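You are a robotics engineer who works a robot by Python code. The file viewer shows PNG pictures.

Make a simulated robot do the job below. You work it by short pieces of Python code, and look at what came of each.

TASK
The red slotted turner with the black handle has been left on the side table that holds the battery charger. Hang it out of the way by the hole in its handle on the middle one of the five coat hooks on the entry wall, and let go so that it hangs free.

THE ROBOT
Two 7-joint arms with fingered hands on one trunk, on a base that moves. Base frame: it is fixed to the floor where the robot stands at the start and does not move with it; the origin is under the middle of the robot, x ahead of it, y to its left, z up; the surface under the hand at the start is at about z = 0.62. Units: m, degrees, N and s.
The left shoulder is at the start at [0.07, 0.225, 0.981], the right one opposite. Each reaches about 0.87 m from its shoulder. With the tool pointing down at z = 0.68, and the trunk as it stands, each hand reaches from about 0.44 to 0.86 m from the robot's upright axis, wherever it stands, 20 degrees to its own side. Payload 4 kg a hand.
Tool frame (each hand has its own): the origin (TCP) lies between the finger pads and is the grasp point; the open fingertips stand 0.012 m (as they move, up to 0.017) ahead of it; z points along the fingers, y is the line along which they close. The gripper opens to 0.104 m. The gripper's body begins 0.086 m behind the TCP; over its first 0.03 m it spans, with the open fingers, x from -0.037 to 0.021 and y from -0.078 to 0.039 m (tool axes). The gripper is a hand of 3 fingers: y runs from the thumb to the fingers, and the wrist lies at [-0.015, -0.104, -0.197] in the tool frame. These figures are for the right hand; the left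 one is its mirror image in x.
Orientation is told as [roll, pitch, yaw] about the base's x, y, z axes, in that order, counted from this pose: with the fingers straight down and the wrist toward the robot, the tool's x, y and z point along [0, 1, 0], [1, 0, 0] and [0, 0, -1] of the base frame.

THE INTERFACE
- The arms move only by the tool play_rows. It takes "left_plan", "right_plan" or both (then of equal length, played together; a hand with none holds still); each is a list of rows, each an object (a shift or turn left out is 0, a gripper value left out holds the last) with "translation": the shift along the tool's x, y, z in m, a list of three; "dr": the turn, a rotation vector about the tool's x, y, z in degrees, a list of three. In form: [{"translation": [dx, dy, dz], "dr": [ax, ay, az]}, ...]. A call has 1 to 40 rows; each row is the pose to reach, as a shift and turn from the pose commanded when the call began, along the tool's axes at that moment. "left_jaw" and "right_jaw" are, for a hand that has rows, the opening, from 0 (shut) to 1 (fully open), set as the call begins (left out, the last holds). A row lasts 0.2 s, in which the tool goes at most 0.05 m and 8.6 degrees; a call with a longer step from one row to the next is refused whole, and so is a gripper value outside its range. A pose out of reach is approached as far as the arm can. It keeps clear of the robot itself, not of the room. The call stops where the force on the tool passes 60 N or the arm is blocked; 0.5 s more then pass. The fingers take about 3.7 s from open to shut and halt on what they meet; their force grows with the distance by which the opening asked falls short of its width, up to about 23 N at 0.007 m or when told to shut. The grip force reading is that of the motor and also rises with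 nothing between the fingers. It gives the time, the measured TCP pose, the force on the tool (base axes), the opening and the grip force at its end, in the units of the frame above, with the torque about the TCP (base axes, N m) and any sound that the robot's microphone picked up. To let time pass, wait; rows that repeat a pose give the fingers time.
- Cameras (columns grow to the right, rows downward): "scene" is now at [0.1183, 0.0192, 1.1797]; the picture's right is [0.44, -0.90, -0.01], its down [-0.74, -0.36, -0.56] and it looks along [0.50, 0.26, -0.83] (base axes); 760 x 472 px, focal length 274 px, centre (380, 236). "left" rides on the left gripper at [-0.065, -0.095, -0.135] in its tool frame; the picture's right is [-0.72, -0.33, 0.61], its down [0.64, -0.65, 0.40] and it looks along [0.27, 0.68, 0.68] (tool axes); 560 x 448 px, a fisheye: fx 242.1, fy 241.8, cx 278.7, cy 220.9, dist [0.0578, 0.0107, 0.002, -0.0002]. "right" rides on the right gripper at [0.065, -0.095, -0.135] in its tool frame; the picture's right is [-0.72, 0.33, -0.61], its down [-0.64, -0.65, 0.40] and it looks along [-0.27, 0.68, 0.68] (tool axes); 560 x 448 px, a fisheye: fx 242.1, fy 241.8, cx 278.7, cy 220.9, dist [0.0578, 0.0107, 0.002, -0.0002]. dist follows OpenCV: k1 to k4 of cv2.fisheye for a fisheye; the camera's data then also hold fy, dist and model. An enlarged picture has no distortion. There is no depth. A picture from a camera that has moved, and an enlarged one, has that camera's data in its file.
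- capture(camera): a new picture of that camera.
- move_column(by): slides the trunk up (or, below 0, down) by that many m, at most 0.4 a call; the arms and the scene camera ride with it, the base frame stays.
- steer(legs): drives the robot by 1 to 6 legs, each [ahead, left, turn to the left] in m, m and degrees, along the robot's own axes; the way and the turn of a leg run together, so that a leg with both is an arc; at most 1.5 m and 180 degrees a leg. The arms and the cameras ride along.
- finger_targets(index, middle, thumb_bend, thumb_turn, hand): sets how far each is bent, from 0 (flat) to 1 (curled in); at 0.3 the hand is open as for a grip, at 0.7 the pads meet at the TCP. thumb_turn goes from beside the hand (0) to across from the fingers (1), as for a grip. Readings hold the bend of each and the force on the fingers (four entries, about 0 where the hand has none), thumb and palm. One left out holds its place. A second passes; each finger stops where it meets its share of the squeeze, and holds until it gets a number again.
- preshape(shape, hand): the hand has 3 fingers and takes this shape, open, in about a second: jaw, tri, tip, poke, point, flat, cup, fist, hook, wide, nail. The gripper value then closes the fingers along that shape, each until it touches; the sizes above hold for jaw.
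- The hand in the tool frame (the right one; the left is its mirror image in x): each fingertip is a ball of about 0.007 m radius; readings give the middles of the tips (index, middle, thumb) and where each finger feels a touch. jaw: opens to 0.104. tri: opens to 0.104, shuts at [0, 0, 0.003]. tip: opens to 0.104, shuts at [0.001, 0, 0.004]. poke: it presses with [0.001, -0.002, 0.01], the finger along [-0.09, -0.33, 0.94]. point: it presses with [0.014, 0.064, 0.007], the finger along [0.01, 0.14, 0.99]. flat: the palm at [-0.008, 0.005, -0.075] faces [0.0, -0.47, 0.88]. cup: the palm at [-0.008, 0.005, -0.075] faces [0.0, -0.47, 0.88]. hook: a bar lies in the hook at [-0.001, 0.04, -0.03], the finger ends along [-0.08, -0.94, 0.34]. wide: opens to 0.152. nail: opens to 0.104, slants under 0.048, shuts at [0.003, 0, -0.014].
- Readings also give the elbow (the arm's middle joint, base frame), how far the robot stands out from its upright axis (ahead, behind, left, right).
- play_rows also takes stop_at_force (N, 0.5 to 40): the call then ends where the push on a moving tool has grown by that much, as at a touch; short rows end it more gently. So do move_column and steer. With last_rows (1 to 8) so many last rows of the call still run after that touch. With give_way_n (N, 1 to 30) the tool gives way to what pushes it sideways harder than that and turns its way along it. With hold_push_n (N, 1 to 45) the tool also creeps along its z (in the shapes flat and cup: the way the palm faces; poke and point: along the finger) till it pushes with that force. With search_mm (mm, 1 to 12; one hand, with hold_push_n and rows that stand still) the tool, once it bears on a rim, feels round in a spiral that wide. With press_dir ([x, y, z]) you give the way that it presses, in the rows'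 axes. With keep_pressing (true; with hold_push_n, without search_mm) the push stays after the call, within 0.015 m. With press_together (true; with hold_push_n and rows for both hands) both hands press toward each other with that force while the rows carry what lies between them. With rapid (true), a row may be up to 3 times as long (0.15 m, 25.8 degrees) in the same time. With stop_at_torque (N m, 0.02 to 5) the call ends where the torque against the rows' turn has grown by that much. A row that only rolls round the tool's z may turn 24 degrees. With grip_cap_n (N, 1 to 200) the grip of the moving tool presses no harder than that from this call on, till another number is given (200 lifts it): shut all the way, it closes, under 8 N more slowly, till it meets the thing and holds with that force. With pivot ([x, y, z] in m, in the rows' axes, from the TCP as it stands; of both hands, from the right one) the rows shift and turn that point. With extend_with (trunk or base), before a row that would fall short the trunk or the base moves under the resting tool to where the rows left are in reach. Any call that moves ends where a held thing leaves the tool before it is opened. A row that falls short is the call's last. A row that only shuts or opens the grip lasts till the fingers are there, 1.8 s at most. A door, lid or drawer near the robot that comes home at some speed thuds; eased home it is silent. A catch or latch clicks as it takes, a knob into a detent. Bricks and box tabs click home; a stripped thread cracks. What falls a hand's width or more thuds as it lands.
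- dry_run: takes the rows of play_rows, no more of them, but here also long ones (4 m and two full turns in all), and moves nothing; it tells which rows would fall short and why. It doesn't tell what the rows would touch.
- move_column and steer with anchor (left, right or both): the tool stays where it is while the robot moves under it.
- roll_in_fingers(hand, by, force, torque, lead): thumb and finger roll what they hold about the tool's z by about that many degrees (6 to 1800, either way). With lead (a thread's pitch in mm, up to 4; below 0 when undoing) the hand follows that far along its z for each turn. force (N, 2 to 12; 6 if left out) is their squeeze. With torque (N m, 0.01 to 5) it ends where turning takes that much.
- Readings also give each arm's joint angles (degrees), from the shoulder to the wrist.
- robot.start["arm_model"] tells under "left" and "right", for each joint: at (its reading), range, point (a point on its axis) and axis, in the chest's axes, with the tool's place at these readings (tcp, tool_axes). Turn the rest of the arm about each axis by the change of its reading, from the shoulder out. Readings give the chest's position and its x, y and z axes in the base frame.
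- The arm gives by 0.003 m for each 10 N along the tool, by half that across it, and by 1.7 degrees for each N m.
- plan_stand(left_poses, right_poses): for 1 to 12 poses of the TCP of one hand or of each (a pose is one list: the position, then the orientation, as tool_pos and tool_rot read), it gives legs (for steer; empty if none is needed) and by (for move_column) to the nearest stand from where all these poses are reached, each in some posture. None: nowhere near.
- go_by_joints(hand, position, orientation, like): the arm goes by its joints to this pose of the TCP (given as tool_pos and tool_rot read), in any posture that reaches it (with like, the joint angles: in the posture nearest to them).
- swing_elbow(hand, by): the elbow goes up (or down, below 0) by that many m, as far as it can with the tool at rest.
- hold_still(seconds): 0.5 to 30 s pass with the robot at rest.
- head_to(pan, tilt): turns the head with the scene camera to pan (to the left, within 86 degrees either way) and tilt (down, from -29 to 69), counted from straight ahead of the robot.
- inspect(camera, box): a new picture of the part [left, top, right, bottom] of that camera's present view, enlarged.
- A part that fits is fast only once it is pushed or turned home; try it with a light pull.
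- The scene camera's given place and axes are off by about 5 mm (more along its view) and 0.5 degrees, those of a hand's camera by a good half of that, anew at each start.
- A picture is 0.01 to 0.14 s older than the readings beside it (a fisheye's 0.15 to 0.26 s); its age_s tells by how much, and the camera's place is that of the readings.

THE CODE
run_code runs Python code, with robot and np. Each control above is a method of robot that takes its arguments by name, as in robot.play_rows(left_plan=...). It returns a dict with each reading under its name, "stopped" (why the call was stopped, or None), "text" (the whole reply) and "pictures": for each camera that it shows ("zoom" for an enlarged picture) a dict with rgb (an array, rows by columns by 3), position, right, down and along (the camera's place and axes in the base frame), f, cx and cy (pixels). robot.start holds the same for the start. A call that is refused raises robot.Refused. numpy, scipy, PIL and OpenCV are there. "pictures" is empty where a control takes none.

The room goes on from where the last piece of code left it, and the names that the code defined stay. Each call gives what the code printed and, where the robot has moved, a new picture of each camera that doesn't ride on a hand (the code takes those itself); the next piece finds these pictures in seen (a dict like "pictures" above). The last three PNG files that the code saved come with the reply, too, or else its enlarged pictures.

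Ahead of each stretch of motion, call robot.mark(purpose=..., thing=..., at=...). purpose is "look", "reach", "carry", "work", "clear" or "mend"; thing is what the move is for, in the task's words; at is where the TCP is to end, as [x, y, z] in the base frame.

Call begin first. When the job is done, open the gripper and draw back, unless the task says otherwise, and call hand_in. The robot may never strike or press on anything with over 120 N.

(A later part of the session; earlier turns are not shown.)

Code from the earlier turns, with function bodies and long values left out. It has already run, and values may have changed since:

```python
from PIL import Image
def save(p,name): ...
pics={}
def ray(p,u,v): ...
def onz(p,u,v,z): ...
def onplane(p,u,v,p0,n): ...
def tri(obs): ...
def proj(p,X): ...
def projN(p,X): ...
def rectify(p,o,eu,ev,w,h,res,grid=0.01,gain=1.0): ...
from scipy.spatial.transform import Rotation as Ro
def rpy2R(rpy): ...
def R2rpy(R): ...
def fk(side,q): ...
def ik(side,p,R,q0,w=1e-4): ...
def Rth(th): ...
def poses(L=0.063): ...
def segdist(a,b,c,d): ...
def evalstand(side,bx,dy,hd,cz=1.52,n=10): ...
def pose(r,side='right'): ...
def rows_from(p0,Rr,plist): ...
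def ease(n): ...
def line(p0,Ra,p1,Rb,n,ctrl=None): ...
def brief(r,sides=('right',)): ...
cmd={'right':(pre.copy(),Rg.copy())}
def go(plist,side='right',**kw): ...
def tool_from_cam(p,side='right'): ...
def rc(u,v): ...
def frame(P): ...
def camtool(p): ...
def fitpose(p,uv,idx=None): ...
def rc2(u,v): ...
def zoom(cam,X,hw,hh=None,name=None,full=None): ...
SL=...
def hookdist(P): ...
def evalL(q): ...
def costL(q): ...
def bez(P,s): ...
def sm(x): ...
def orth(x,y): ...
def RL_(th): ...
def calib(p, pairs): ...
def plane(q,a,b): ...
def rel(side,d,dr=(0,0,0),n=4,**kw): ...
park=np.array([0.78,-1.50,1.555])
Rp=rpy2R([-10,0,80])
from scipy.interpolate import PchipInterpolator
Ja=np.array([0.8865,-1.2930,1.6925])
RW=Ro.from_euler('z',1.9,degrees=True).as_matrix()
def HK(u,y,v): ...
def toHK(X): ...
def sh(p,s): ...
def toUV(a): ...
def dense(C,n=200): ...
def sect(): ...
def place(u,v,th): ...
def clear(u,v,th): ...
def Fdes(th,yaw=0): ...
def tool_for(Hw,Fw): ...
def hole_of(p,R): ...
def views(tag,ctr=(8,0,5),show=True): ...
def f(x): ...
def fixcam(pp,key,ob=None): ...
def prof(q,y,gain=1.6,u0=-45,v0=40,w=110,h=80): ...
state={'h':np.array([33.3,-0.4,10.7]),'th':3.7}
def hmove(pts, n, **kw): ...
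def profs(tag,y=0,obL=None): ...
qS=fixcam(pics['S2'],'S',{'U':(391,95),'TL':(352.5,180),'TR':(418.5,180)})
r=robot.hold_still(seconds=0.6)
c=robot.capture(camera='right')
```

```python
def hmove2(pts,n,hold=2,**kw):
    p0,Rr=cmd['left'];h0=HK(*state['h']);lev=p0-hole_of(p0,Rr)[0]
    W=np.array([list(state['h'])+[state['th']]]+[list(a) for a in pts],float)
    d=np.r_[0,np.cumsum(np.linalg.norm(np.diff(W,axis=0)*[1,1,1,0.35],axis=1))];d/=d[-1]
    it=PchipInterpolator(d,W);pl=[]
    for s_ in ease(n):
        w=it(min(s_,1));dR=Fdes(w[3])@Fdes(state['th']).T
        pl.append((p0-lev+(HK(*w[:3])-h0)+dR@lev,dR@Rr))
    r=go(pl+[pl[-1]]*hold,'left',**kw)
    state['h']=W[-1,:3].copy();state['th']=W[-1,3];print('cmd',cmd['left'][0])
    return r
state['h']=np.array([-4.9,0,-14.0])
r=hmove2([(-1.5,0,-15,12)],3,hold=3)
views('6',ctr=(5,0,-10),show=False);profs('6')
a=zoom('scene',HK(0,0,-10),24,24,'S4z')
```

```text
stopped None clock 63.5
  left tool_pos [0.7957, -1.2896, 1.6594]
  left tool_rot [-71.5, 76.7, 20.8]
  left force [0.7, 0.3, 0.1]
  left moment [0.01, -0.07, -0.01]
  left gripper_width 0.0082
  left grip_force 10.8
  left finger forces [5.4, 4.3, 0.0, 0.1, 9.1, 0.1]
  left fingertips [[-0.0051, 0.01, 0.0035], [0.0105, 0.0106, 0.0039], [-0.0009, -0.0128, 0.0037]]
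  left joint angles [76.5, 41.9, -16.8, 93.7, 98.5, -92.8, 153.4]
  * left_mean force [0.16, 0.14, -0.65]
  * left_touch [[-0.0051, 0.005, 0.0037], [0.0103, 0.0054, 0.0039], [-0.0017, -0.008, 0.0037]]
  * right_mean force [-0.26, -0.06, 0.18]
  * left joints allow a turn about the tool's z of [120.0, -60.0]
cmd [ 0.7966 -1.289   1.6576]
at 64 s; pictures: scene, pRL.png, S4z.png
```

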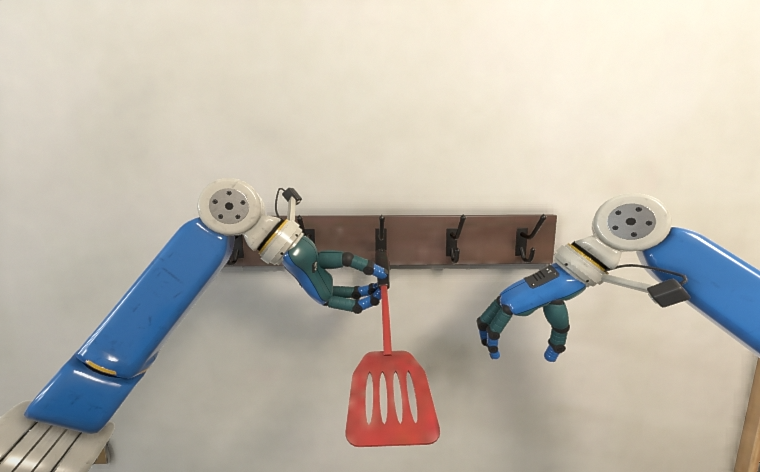

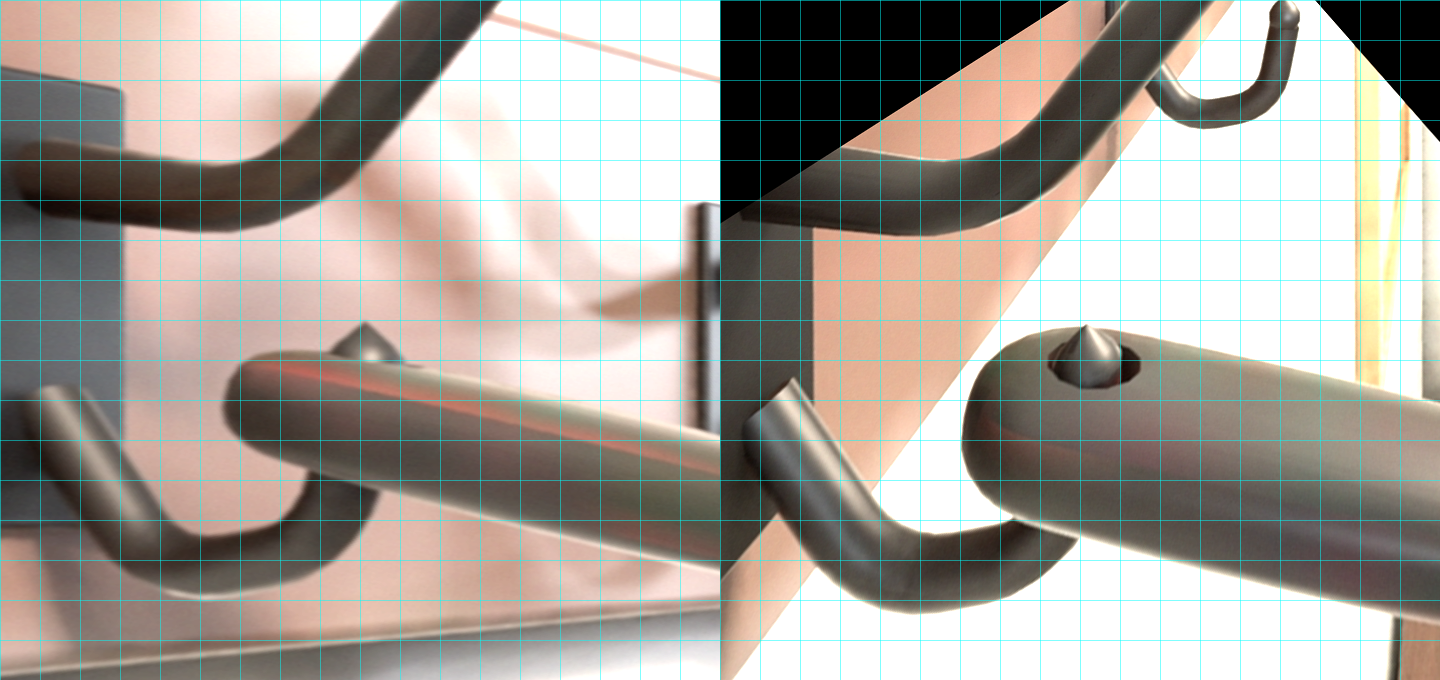

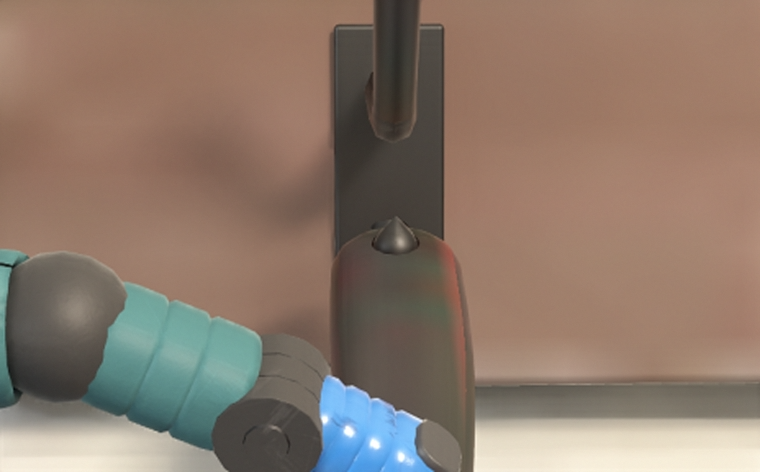

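```python
state['h']=np.array([-0.8,0,-12.6]);state['th']=13.3
r=hmove2([(-2.0,0,-17.6,15),(-3.4,0,-21,25),(-4.2,0,-22.4,30)],8,hold=3,stop_at_force=5)
views('7',ctr=(0,0,-15),show=False);profs('7')
a=zoom('scene',HK(0,0,-15),24,24,'S4z')
```

```text
stopped None clock 66.2
  left tool_pos [0.8103, -1.2886, 1.6246]
  left tool_rot [-81.9, 60.0, 10.9]
  left force [2.8, -0.3, 0.9]
  left moment [0.03, -0.02, 0.01]
  left gripper_width 0.0087
  left grip_force 11.0
  left finger forces [5.5, 4.5, 0.0, 0.1, 9.4, 0.1]
  left fingertips [[-0.0056, 0.0098, 0.0028], [0.0105, 0.0106, 0.0039], [-0.0012, -0.0119, 0.0027]]
  left joint angles [68.2, 43.6, -16.9, 103.8, 87.7, -83.5, 143.1]
  * left_mean force [2.6, -0.41, 0.95]
  * left_touch [[-0.0059, 0.0051, 0.0041], [0.0114, 0.0049, 0.0037], [-0.0019, -0.0066, 0.0039]]
  * right_mean force [-0.1, 0.01, 0.1]
  * left joints allow a turn about the tool's z of [100.0, -80.0]
cmd [ 0.8096 -1.2885  1.6233]
at 66 s; pictures: scene, pRL.png, S4z.png
```

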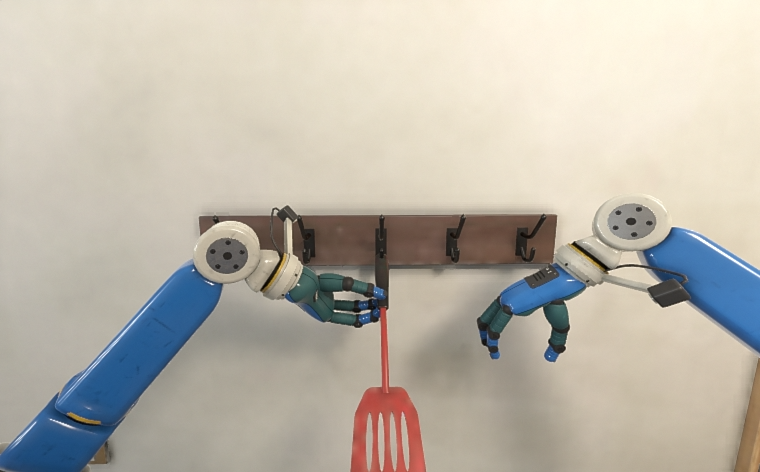

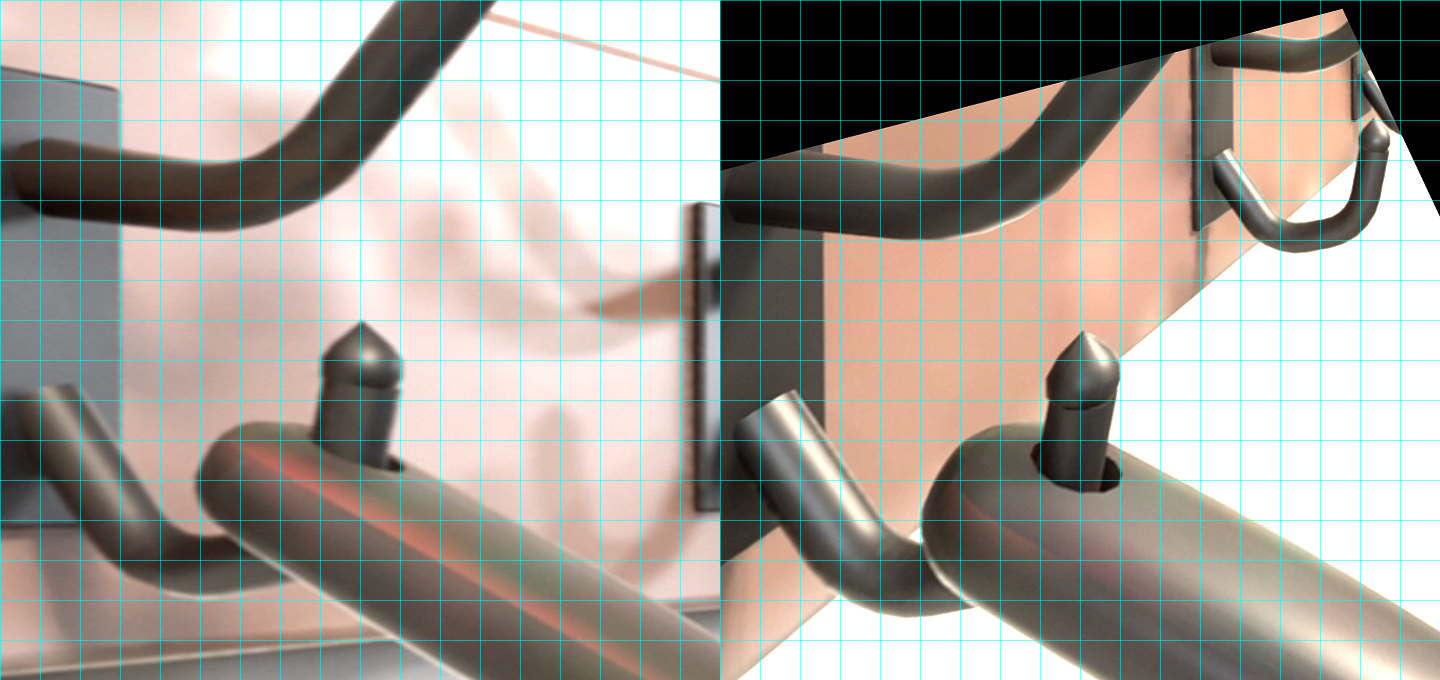

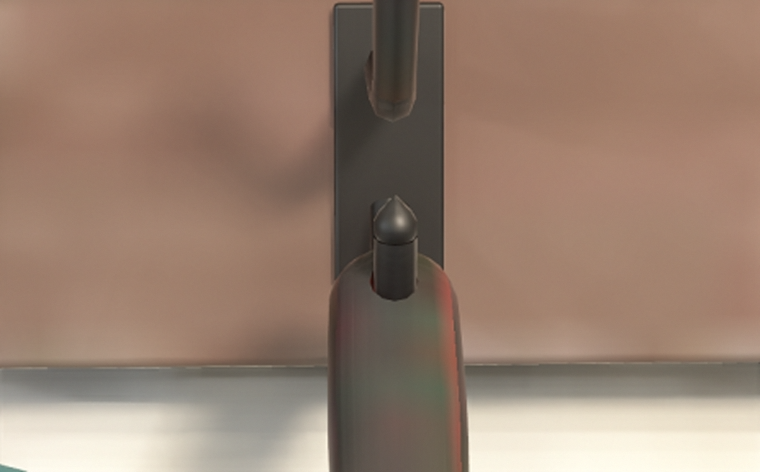

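```python
state['h']=np.array([-2.8,0,-24.2]);state['th']=30
r=hmove2([(-5.6,0,-24,37),(-7.2,0,-25.5,45),(-9.4,0,-27.2,56)],10,hold=3,stop_at_force=6)
views('8',ctr=(-5,0,-20),show=False)
def profs(tag,y=0,v0=20):
    qL=fixcam(pics['L'+tag],'L');qR=fixcam(pics['R'+tag],'R')
    Image.fromarray(np.hstack([prof(qR,y,w=90,h=85,u0=-55,v0=v0),prof(qL,y,2.0,w=90,h=85,u0=-55,v0=v0)])).save('pRL.png')
profs('8')
a=zoom('scene',HK(0,0,-20),24,24,'S4z')
```

```text
stopped stopped in row 5 (left hand): the force on the tool changed by as much as was asked; the commanded pose now lies on the row's line, as far along as the tool got clock 67.8
  left tool_pos [0.8118, -1.2898, 1.6206]
  left tool_rot [-84.4, 53.7, 8.4]
  left force [-1.4, -1.1, 4.5]
  left moment [-0.01, 0.02, 0.0]
  left gripper_width 0.0076
  left grip_force 10.9
  left finger forces [4.2, 2.5, 0.1, 0.0, 10.6, 0.0]
  left fingertips [[-0.0067, 0.0084, 0.0047], [0.0106, 0.0072, 0.0036], [-0.0011, -0.0133, 0.0028]]
  left joint angles [65.8, 43.5, -16.9, 105.7, 84.0, -79.6, 138.6]
  * left_touch [[-0.0057, 0.0042, 0.0045], [0.0103, 0.0026, 0.0039], [-0.0008, -0.0094, 0.0047]]
  * left joints allow a turn about the tool's z of [360.0, -90.0]
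  * stopped in row 5 (left hand) the force on the tool changed by as much as was asked; the commanded pose now lies on the row's line, as far along as the tool got
cmd [ 0.8118 -1.2898  1.6206]
at 68 s; pictures: scene, pRL.png, S4z.png
```

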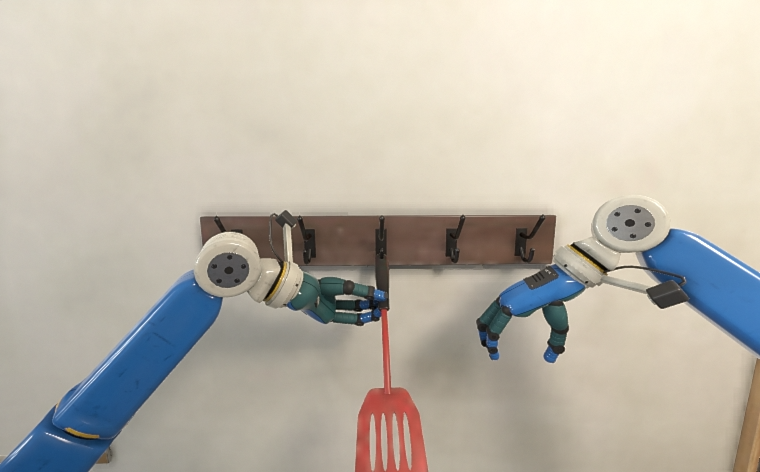

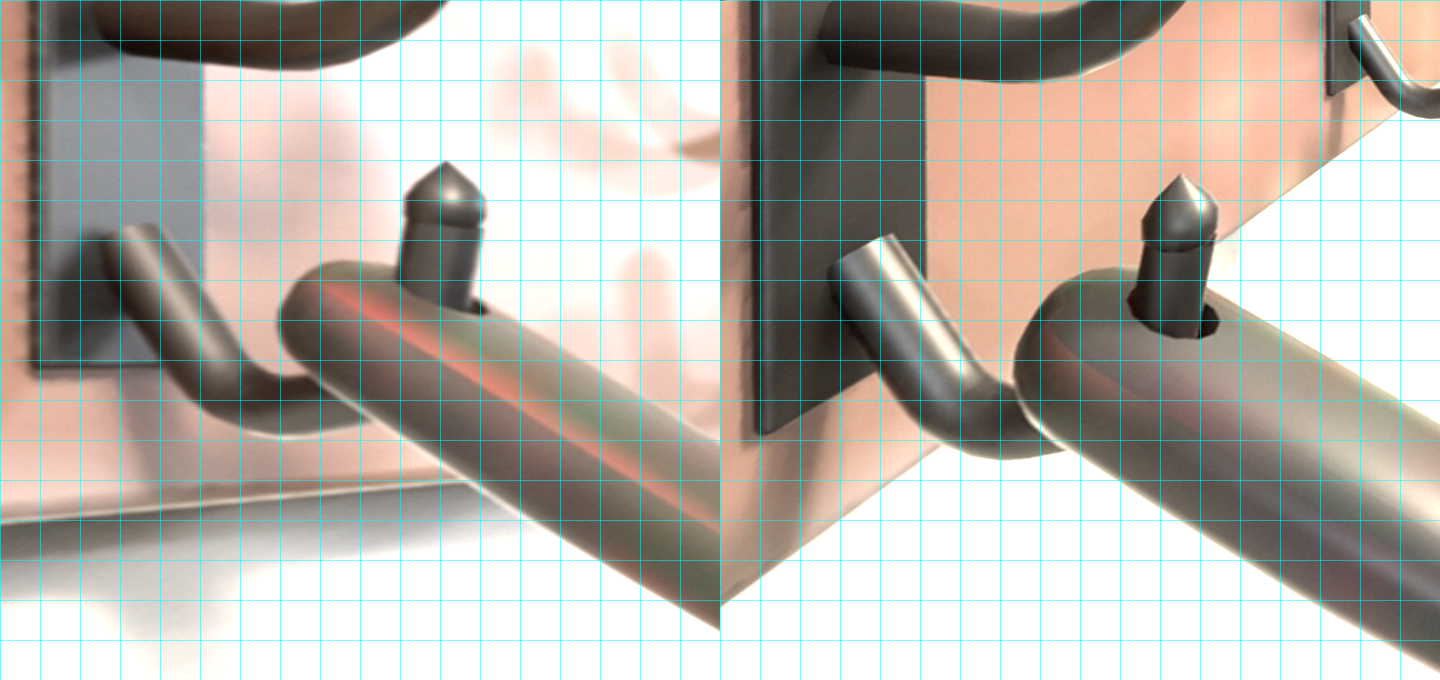

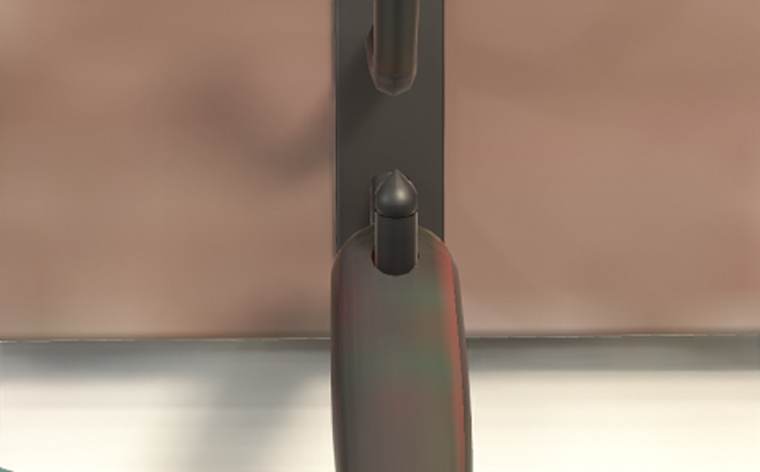

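```python
def hforce(r,th,yaw=0):
    f_=np.array(r.get('left_mean force',r['left_force']))-np.array([0.1,0,-0.65]);Fw=Fdes(th)@Ro.from_euler('z',yaw,degrees=True).as_matrix()
    a=Fw.T@f_;print('pull %.2f  side(+left) %.2f  press %.2f'%(-a[0],a[1],-a[2]))
p0,Rr=cmd['left']
nrm=-Fdes(31.5)[:,2]
dR=Fdes(32.5)@Fdes(36.3).T
pl=line(p0,Rr,p0+nrm*0.002,dR@Rr,3)
r=go(pl+[pl[-1]]*3,'left');hforce(r,31.5)
views('9',ctr=(-5,0,-20),show=False);profs('9')
c=robot.capture(camera='left');pics['l31']=c['pictures']['left'];c=robot.capture(camera='right');pics['r31']=c['pictures']['right']
Image.fromarray(np.hstack([pics['r31']['rgb'],pics['l31']['rgb']])).save('rl.png')
a=zoom('right',np.array(r['left_tool_pos']),35,35,'grip')
```

```text
stopped None clock 69.1
  left tool_pos [0.8119, -1.2898, 1.6211]
  left tool_rot [-83.4, 57.6, 9.5]
  left force [-1.1, -0.2, 3.3]
  left moment [-0.01, -0.03, -0.01]
  left gripper_width 0.0076
  left grip_force 11.2
  left finger forces [3.8, 3.6, 0.0, 0.1, 9.8, 0.0]
  left fingertips [[-0.0067, 0.0084, 0.0047], [0.0109, 0.008, 0.0045], [-0.0011, -0.0133, 0.0028]]
  left joint angles [67.1, 43.2, -17.0, 103.9, 86.1, -81.7, 140.6]
  * left_mean force [-1.9, -0.05, 2.33]
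  * left_touch [[-0.0055, 0.0045, 0.004], [0.0116, 0.0031, 0.0037], [-0.0015, -0.0087, 0.0039]]
  * right_mean force [0.24, -0.09, 0.01]
  * left joints allow a turn about the tool's z of [90.0, -90.0]
pull -0.15  side(+left) 0.02  press 3.59
at 69 s; pictures: scene, pRL.png, rl.png, grip.png
```

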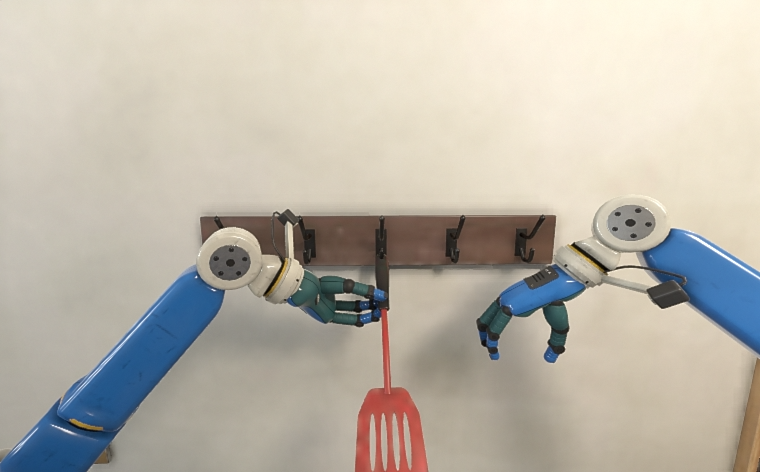

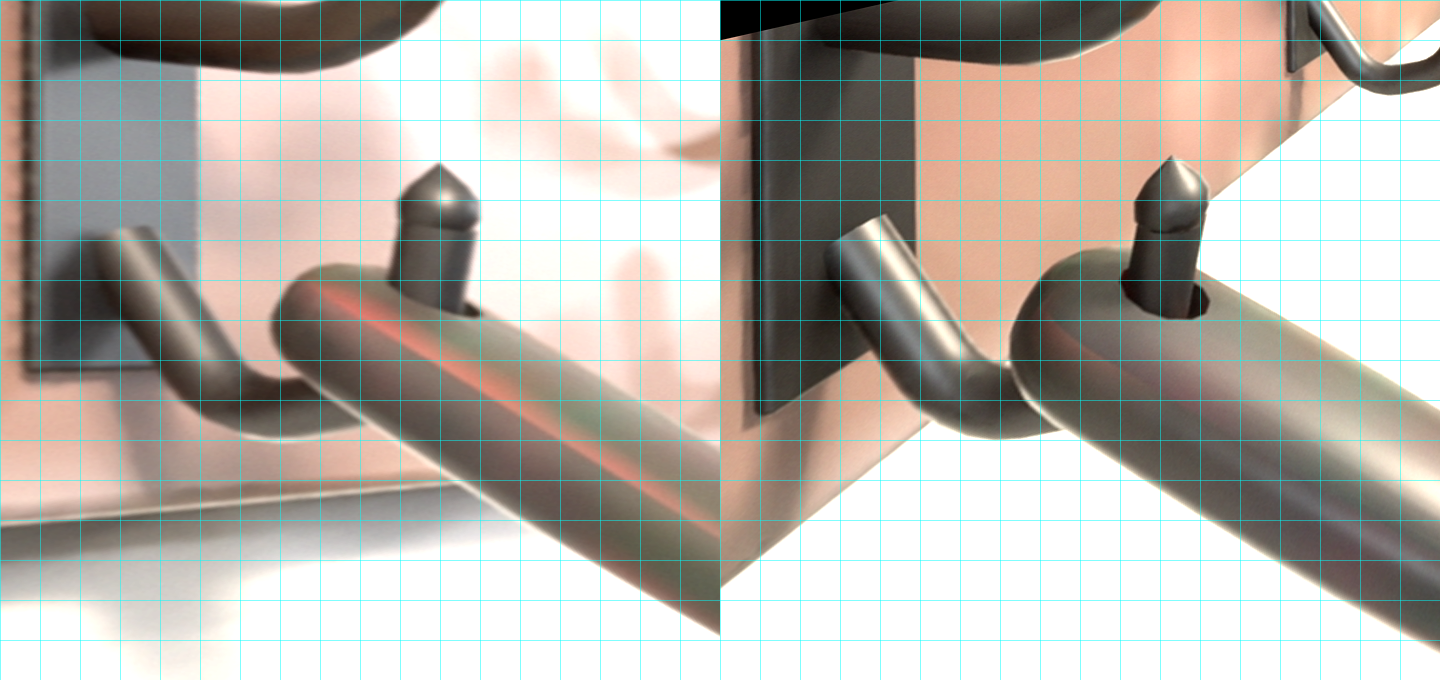

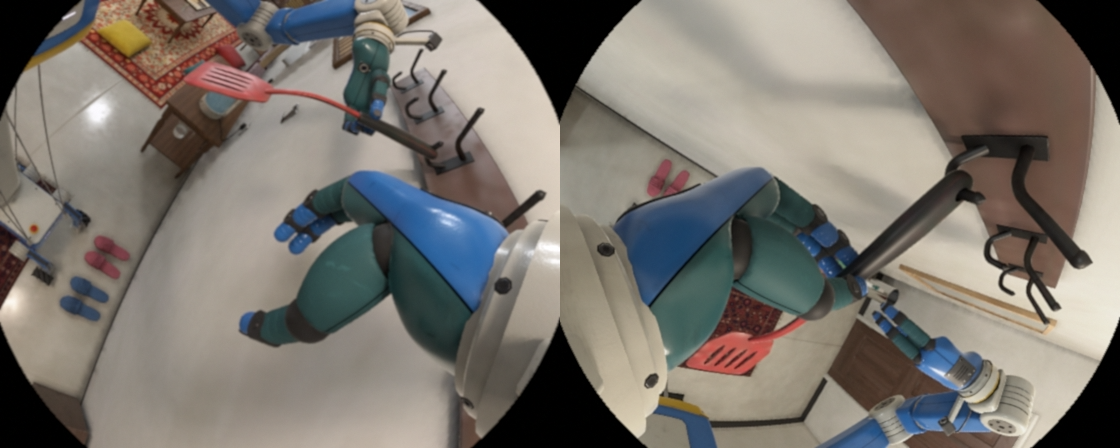

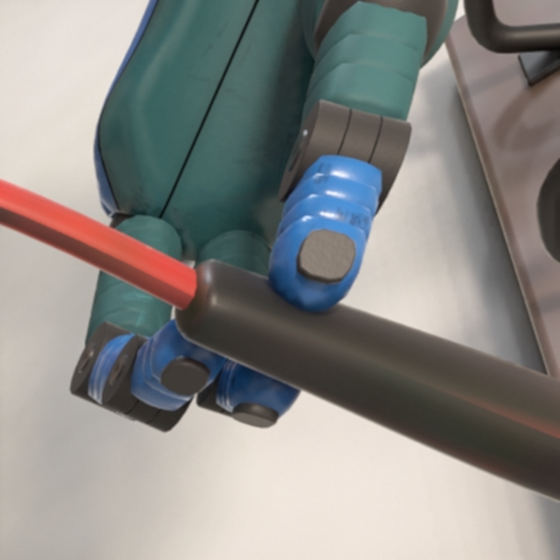

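```python
state={'h':np.array([-4.6,0,-23.2]),'th':32.5,'yaw':0.}
def Fd(th,yaw,roll=0): return Fdes(th)@Ro.from_euler('ZX',[yaw,roll],degrees=True).as_matrix()
def hmove3(pts,n,hold=3,**kw):
    # pts: (u,y,v,th,yaw)
    p0,Rr=cmd['left'];h0=HK(*state['h']);lev=p0-hole_of(p0,Rr)[0]
    W=np.array([list(state['h'])+[state['th'],state['yaw']]]+[list(a) for a in pts],float)
    d=np.r_[0,np.cumsum(np.linalg.norm(np.diff(W,axis=0)*[1,1,1,1,1],axis=1))];d/=d[-1]
    it=PchipInterpolator(d,W);pl=[];ws=[]
    for s_ in ease(n):
        w=it(min(s_,1));dR=Fd(w[3],w[4])@Fd(state['th'],state['yaw']).T
        pl.append((p0-lev+(HK(*w[:3])-h0)+dR@lev,dR@Rr));ws.append(w)
    r=go(pl+[pl[-1]]*hold,'left',**kw)
    w=W[-1]
    if r['stopped']:
        Rm=pose(r,'left')[1];ss=np.linspace(0,1,201)
        import re
        k=int(re.search(r'row (\d+)',r['stopped']).group(1));smax=ease(n)[min(k,n)-1];smin=ease(n)[max(0,min(k,n)-4)] if k>3 else 0
        ss=ss[(ss<=smax+1e-9)&(ss>=smin)]
        er=[Ro.from_matrix(Fd(*it(s_)[3:])@Fd(state['th'],state['yaw']).T@Rr@Rm.T).magnitude() for s_ in ss];w=it(ss[int(np.argmin(er))])
    state['h']=np.array(w[:3]);state['th']=w[3];state['yaw']=w[4];print('state',state);hforce(r,w[3],w[4])
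    return r
r=hmove3([(-4.7,0,-23.4,33,-16)],8,stop_at_force=6)
views('10',ctr=(-5,0,-20),show=False);profs('10')
a=zoom('scene',HK(20,0,-35),45,45,'S4z')
```

```text
stopped None clock 71.5
  left tool_pos [0.8161, -1.313, 1.6196]
  left tool_rot [-99.9, 58.2, 9.1]
  left force [-2.4, 0.4, 1.2]
  left moment [0.03, 0.05, 0.0]
  left gripper_width 0.0076
  left grip_force 10.9
  left finger forces [4.2, 4.1, 0.1, 0.1, 10.7, 0.1]
  left fingertips [[-0.0067, 0.0078, 0.0035], [0.0109, 0.008, 0.0045], [0.0002, -0.0142, 0.0025]]
  left joint angles [64.1, 40.9, -19.7, 114.3, 68.9, -74.7, 162.5]
  * left_mean force [-2.65, 0.17, 2.76]
  * left_touch [[-0.0056, 0.0033, 0.0042], [0.0108, 0.0028, 0.0041], [-0.0004, -0.0097, 0.0041]]
  * right_mean force [0.18, 0.18, 0.0]
  * left joints allow a turn about the tool's z of [360.0, -30.0]
state {'h': array([ -4.7,   0. , -23.4]), 'th': np.float64(33.0), 'yaw': np.float64(-16.0)}
pull -0.35  side(+left) 0.37  press 4.35
at 72 s; pictures: scene, pRL.png, S4z.png
```

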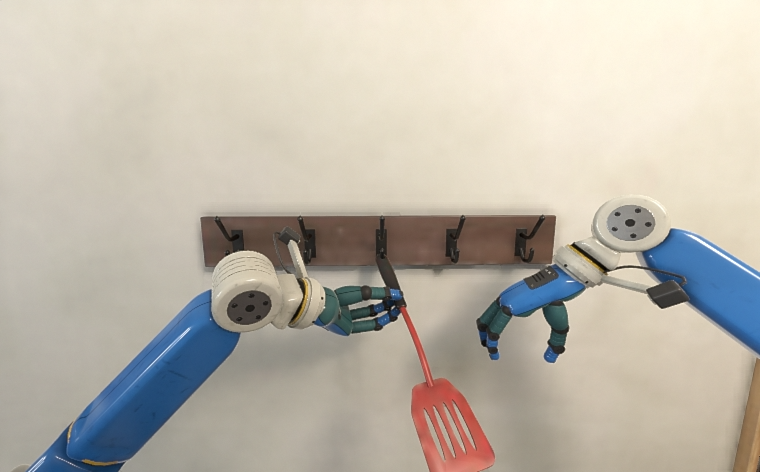

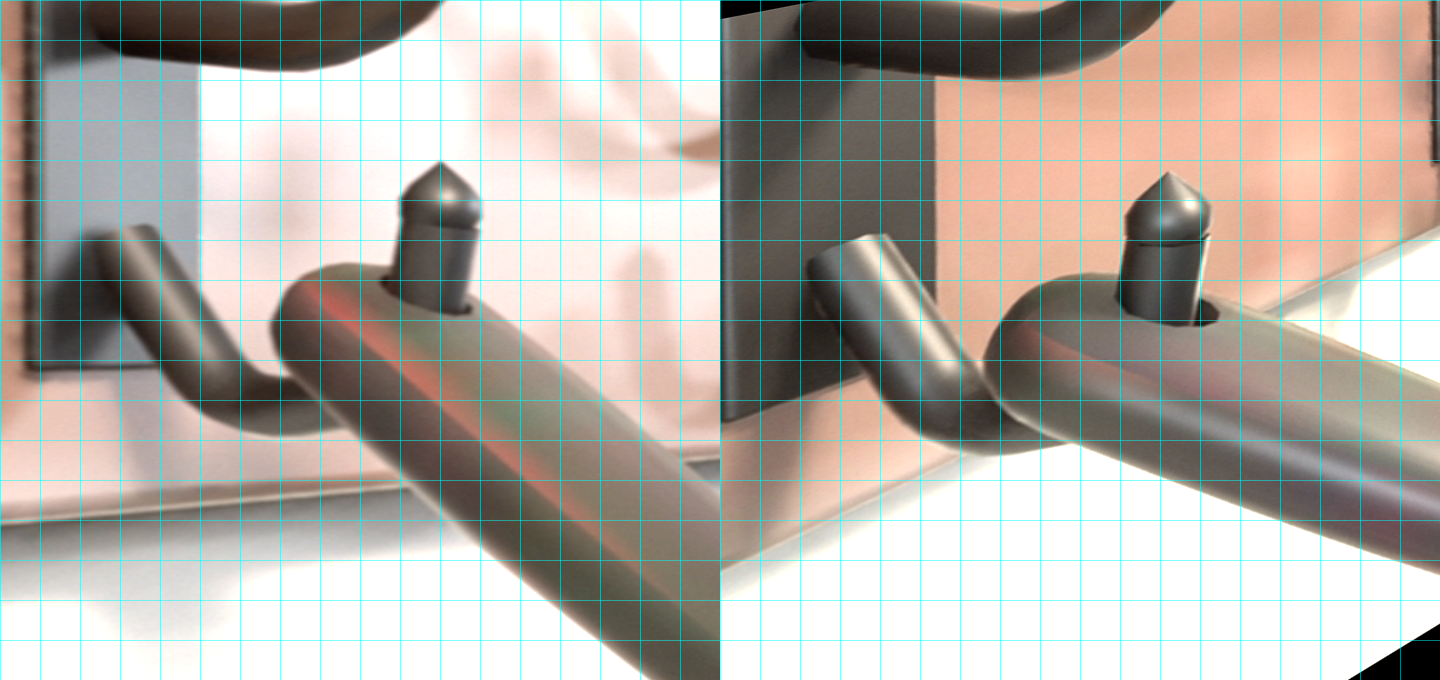

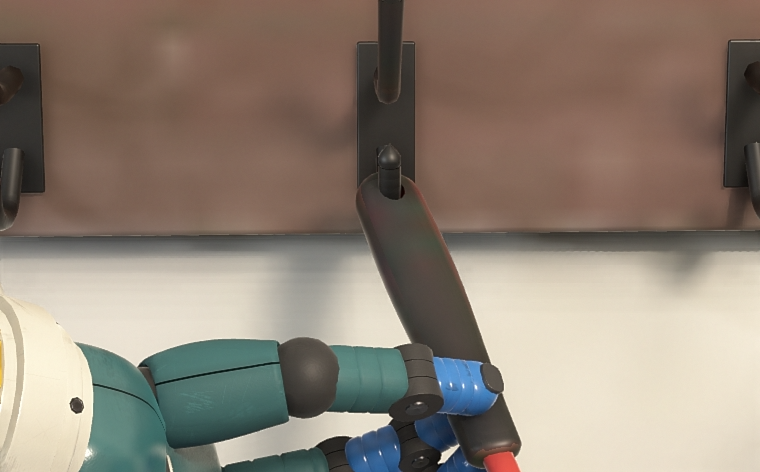

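```python
r=hmove3([(-4.6,0,-23.2,32.5,1)],8,stop_at_force=6)
views('11',ctr=(-5,0,-20),show=False);profs('11')
a=zoom('scene',HK(0,0,-20),24,24,'S11z');a=zoom('left',HK(-3,0,-17),30,30,'L11z')
```

```text
stopped None clock 73.9
  left tool_pos [0.8116, -1.2893, 1.6215]
  left tool_rot [-82.8, 57.6, 9.3]
  left force [-3.3, -0.9, 2.4]
  left moment [-0.06, 0.0, -0.01]
  left gripper_width 0.0079
  left grip_force 11.3
  left finger forces [4.1, 3.2, 0.1, 0.1, 10.6, 0.0]
  left fingertips [[-0.006, 0.0091, 0.0048], [0.0109, 0.0098, 0.0044], [-0.0001, -0.0126, 0.0029]]
  left joint angles [67.3, 43.2, -17.0, 103.1, 86.8, -82.0, 139.5]
  * left_mean force [-3.02, -1.12, 2.3]
  * left_touch [[-0.0059, 0.0035, 0.0039], [0.0113, 0.0043, 0.0038], [0.0004, -0.0075, 0.0043]]
  * right_mean force [0.06, 0.06, -0.4]
  * left joints allow a turn about the tool's z of [90.0, -90.0]
state {'h': array([ -4.6,   0. , -23.2]), 'th': np.float64(32.5), 'yaw': np.float64(1.0)}
pull -1.06  side(+left) -1.03  press 4.18
at 74 s; pictures: scene, pRL.png, S11z.png, L11z.png
```

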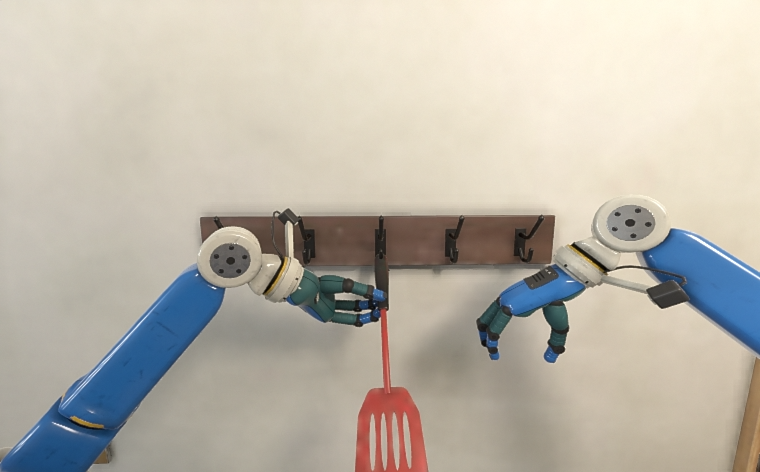

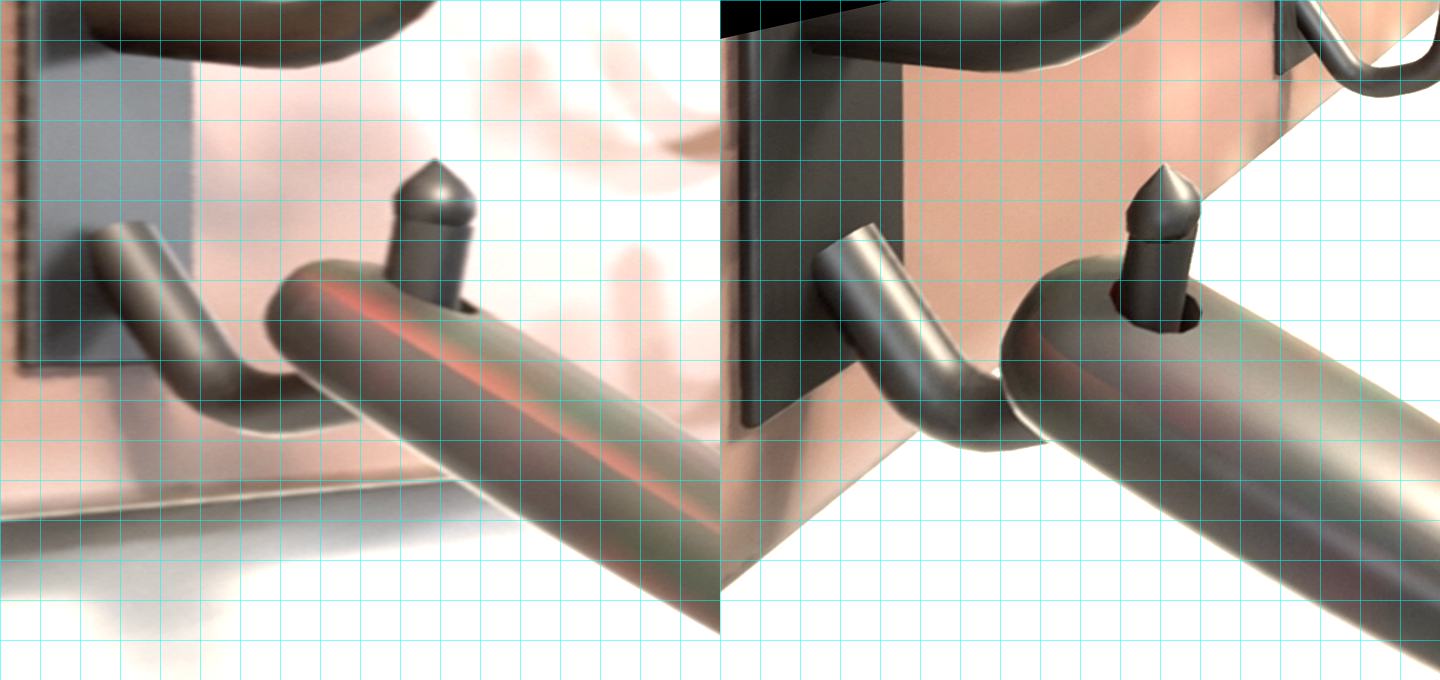

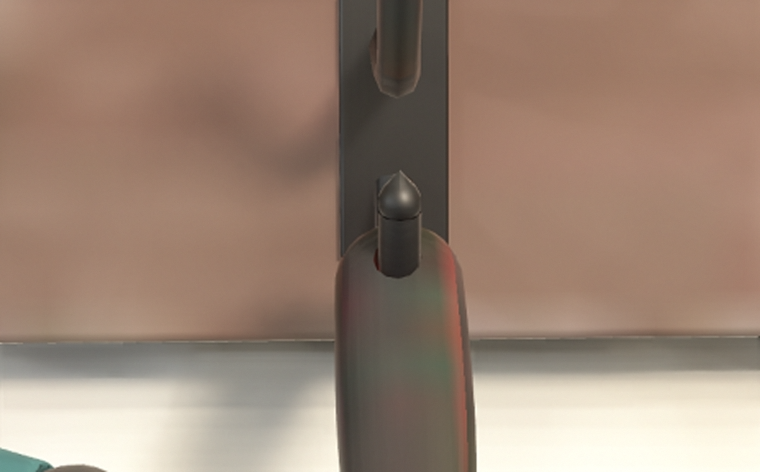

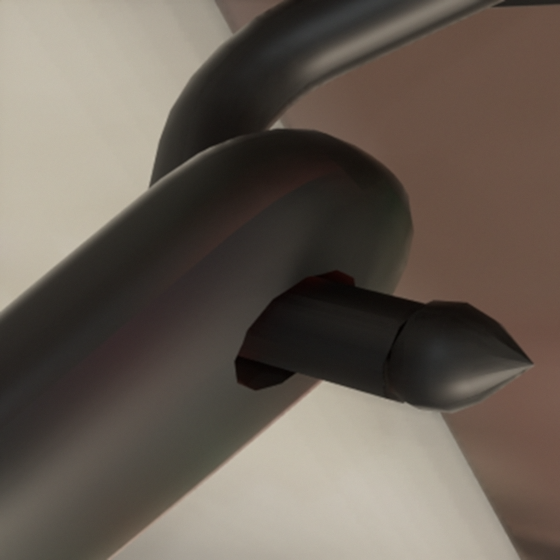

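```python
def plan3(pts,n):
    p0,Rr=cmd['left'];h0=HK(*state['h']);lev=p0-hole_of(p0,Rr)[0]
    W=np.array([list(state['h'])+[state['th'],state['yaw']]]+[list(a) for a in pts],float)
    d=np.r_[0,np.cumsum(np.linalg.norm(np.diff(W,axis=0),axis=1))];d/=d[-1]
    it=PchipInterpolator(d,W);pl=[]
    for s_ in ease(n):
        w=it(min(s_,1));dR=Fd(w[3],w[4])@Fd(state['th'],state['yaw']).T
        pl.append((p0-lev+(HK(*w[:3])-h0)+dR@lev,dR@Rr))
    return pl
pl=plan3([(-4.6,0,-23.2,32.5,-42),(-10,0,-27.5,60,-42),(-13,0,-29,72,0)],30)
park2=park+[-0.0,-0.14,0.0]
prr=line(*cmd['right'],park2,Rp,8);prr=prr+[prr[-1]]*22
print(robot.dry_run(left_plan=rows_from(*cmd['left'],pl),right_plan=rows_from(*cmd['right'],prr))['text'])
Rc=np.array(r['chest axes']).T;pc=np.array(r['chest position']);q=np.array(r['left_joint angles'])
SR=SL*[-1,1,1,1]
TPl=np.array([[x,0,0,0.013] for x in np.arange(0.03,0.23,0.02)]+[[x,y,0.02,0.012] for x in (0.235,0.275,0.32) for y in (-0.03,0,0.03)])
for i,(a,Ra) in enumerate(pl):
    q,e=ik('left',Rc.T@(a-pc),Rc.T@Ra,q)
    if i%3==2:
        h,Fw=hole_of(a,Ra);A=h+TPl[:,:3]@Fw.T;B=a+SL[:,:3]@Ra.T
        ds=[]
        for pk in (park,park2):
            C=pk+SR[:,:3]@Rp.T;ds.append((np.linalg.norm(A[:,None]-C[None],axis=2)-TPl[:,3,None]-SR[None,:,3]).min())
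        print(i,q.round(),round(e,4),'blade-right',np.round(ds,3),'hand-wall',round((hookdist(B)-SL[:,3]).min(),3))
```

```text
every row is in reach
left fingertips at the last pose, as now bent (base frame): [[0.882, -1.29, 1.579], [0.876, -1.29, 1.563], [0.859, -1.291, 1.58]]
right fingertips at the last pose, as now bent (base frame): [[0.778, -1.602, 1.55], [0.795, -1.605, 1.553], [0.77, -1.68, 1.552]]
2 [ 67.  40. -19. 110.  75. -77. 155.] 0.0 blade-right [0.083 0.197] hand-wall 0.037
5 [ 63.  29. -17. 116.  53. -82. 170.] 0.0 blade-right [0.036 0.139] hand-wall 0.051
8 [ 60.  11. -13. 118.  30. -91. 172.] 0.0 blade-right [0.004 0.082] hand-wall 0.044
11 [ 59.   4. -13. 117.  20. -92. 172.] 0.0 blade-right [-0.007  0.058] hand-wall 0.039
14 [ 51.   7. -17. 118.  14. -75. 166.] 0.0 blade-right [-0.012  0.046] hand-wall 0.038
17 [ 45.   9. -21. 115.   9. -52. 160.] 0.0 blade-right [-0.012  0.057] hand-wall 0.01
20 [ 45.  16. -22. 113.  15. -45. 154.] 0.0 blade-right [0.014 0.093] hand-wall 0.002
23 [ 48.  30. -25. 112.  31. -40. 145.] 0.0 blade-right [0.055 0.152] hand-wall -0.002
26 [ 53.  41. -27. 110.  51. -41. 130.] 0.0 blade-right [0.095 0.207] hand-wall -0.004
29 [ 58.  48. -29. 107.  66. -45. 116.] 0.0 blade-right [0.123 0.25 ] hand-wall -0.004
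at 74 s; pictures: scene
```

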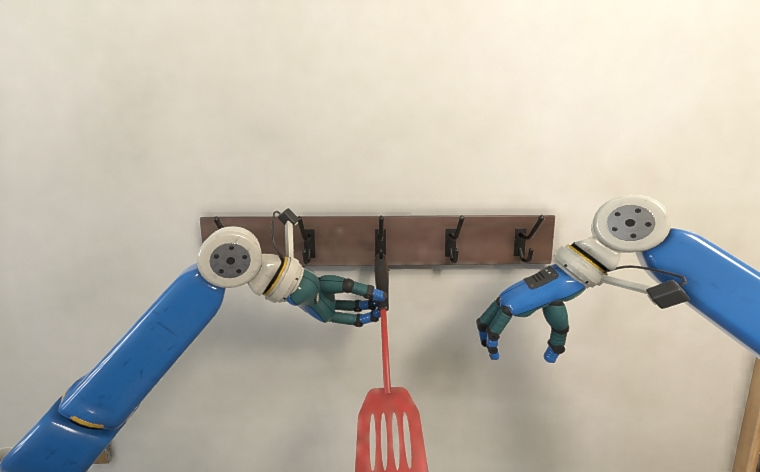

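```python
tgt=(-4.2,0,-23.4,31.8,-32)
pl=plan3([tgt],14);pl=pl+[pl[-1]]*3
prr=line(*cmd['right'],park2,Rp,8);prr=prr+[prr[-1]]*9
r=robot.play_rows(left_plan=rows_from(*cmd['left'],pl),right_plan=rows_from(*cmd['right'],prr));brief(r,('left',))
cmd['left']=pl[-1];cmd['right']=prr[-1];state={'h':np.array(tgt[:3]),'th':tgt[3],'yaw':tgt[4]};hforce(r,tgt[3],tgt[4]);print(cmd['left'][0])
views('12',ctr=(-5,0,-20),show=False);profs('12')
a=zoom('scene',HK(0,0,-20),24,24,'S12z');a=zoom('left',HK(-3,0,-17),30,30,'L12z')
```

```text
stopped None clock 78.2
  left tool_pos [0.822, -1.338, 1.6258]
  left tool_rot [-116.0, 60.4, 8.5]
  left force [-1.1, 0.4, -1.2]
  left moment [0.05, -0.01, 0.01]
  left gripper_width 0.0079
  left grip_force 10.7
  left finger forces [4.7, 5.3, 0.0, 0.1, 8.8, 0.0]
  left fingertips [[-0.006, 0.0091, 0.0048], [0.0109, 0.0098, 0.0044], [0.0, -0.0131, 0.0025]]
  left joint angles [60.4, 21.9, -14.8, 119.2, 42.1, -86.8, 174.5]
  * left_mean force [-0.57, -0.25, -0.98]
  * left_touch [[-0.0053, 0.0035, 0.0039], [0.0107, 0.0041, 0.0048], [-0.0003, -0.0079, 0.0027]]
  * right_mean force [0.12, 0.14, -0.02]
  * left joints allow a turn about the tool's z of [360.0, -40.0]
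  * right joints allow a turn about the tool's z of [240.0, -40.0]
pull -0.76  side(+left) 0.20  press 0.08
[ 0.8206 -1.3384  1.6287]
at 78 s; pictures: scene, pRL.png, S12z.png, L12z.png
```

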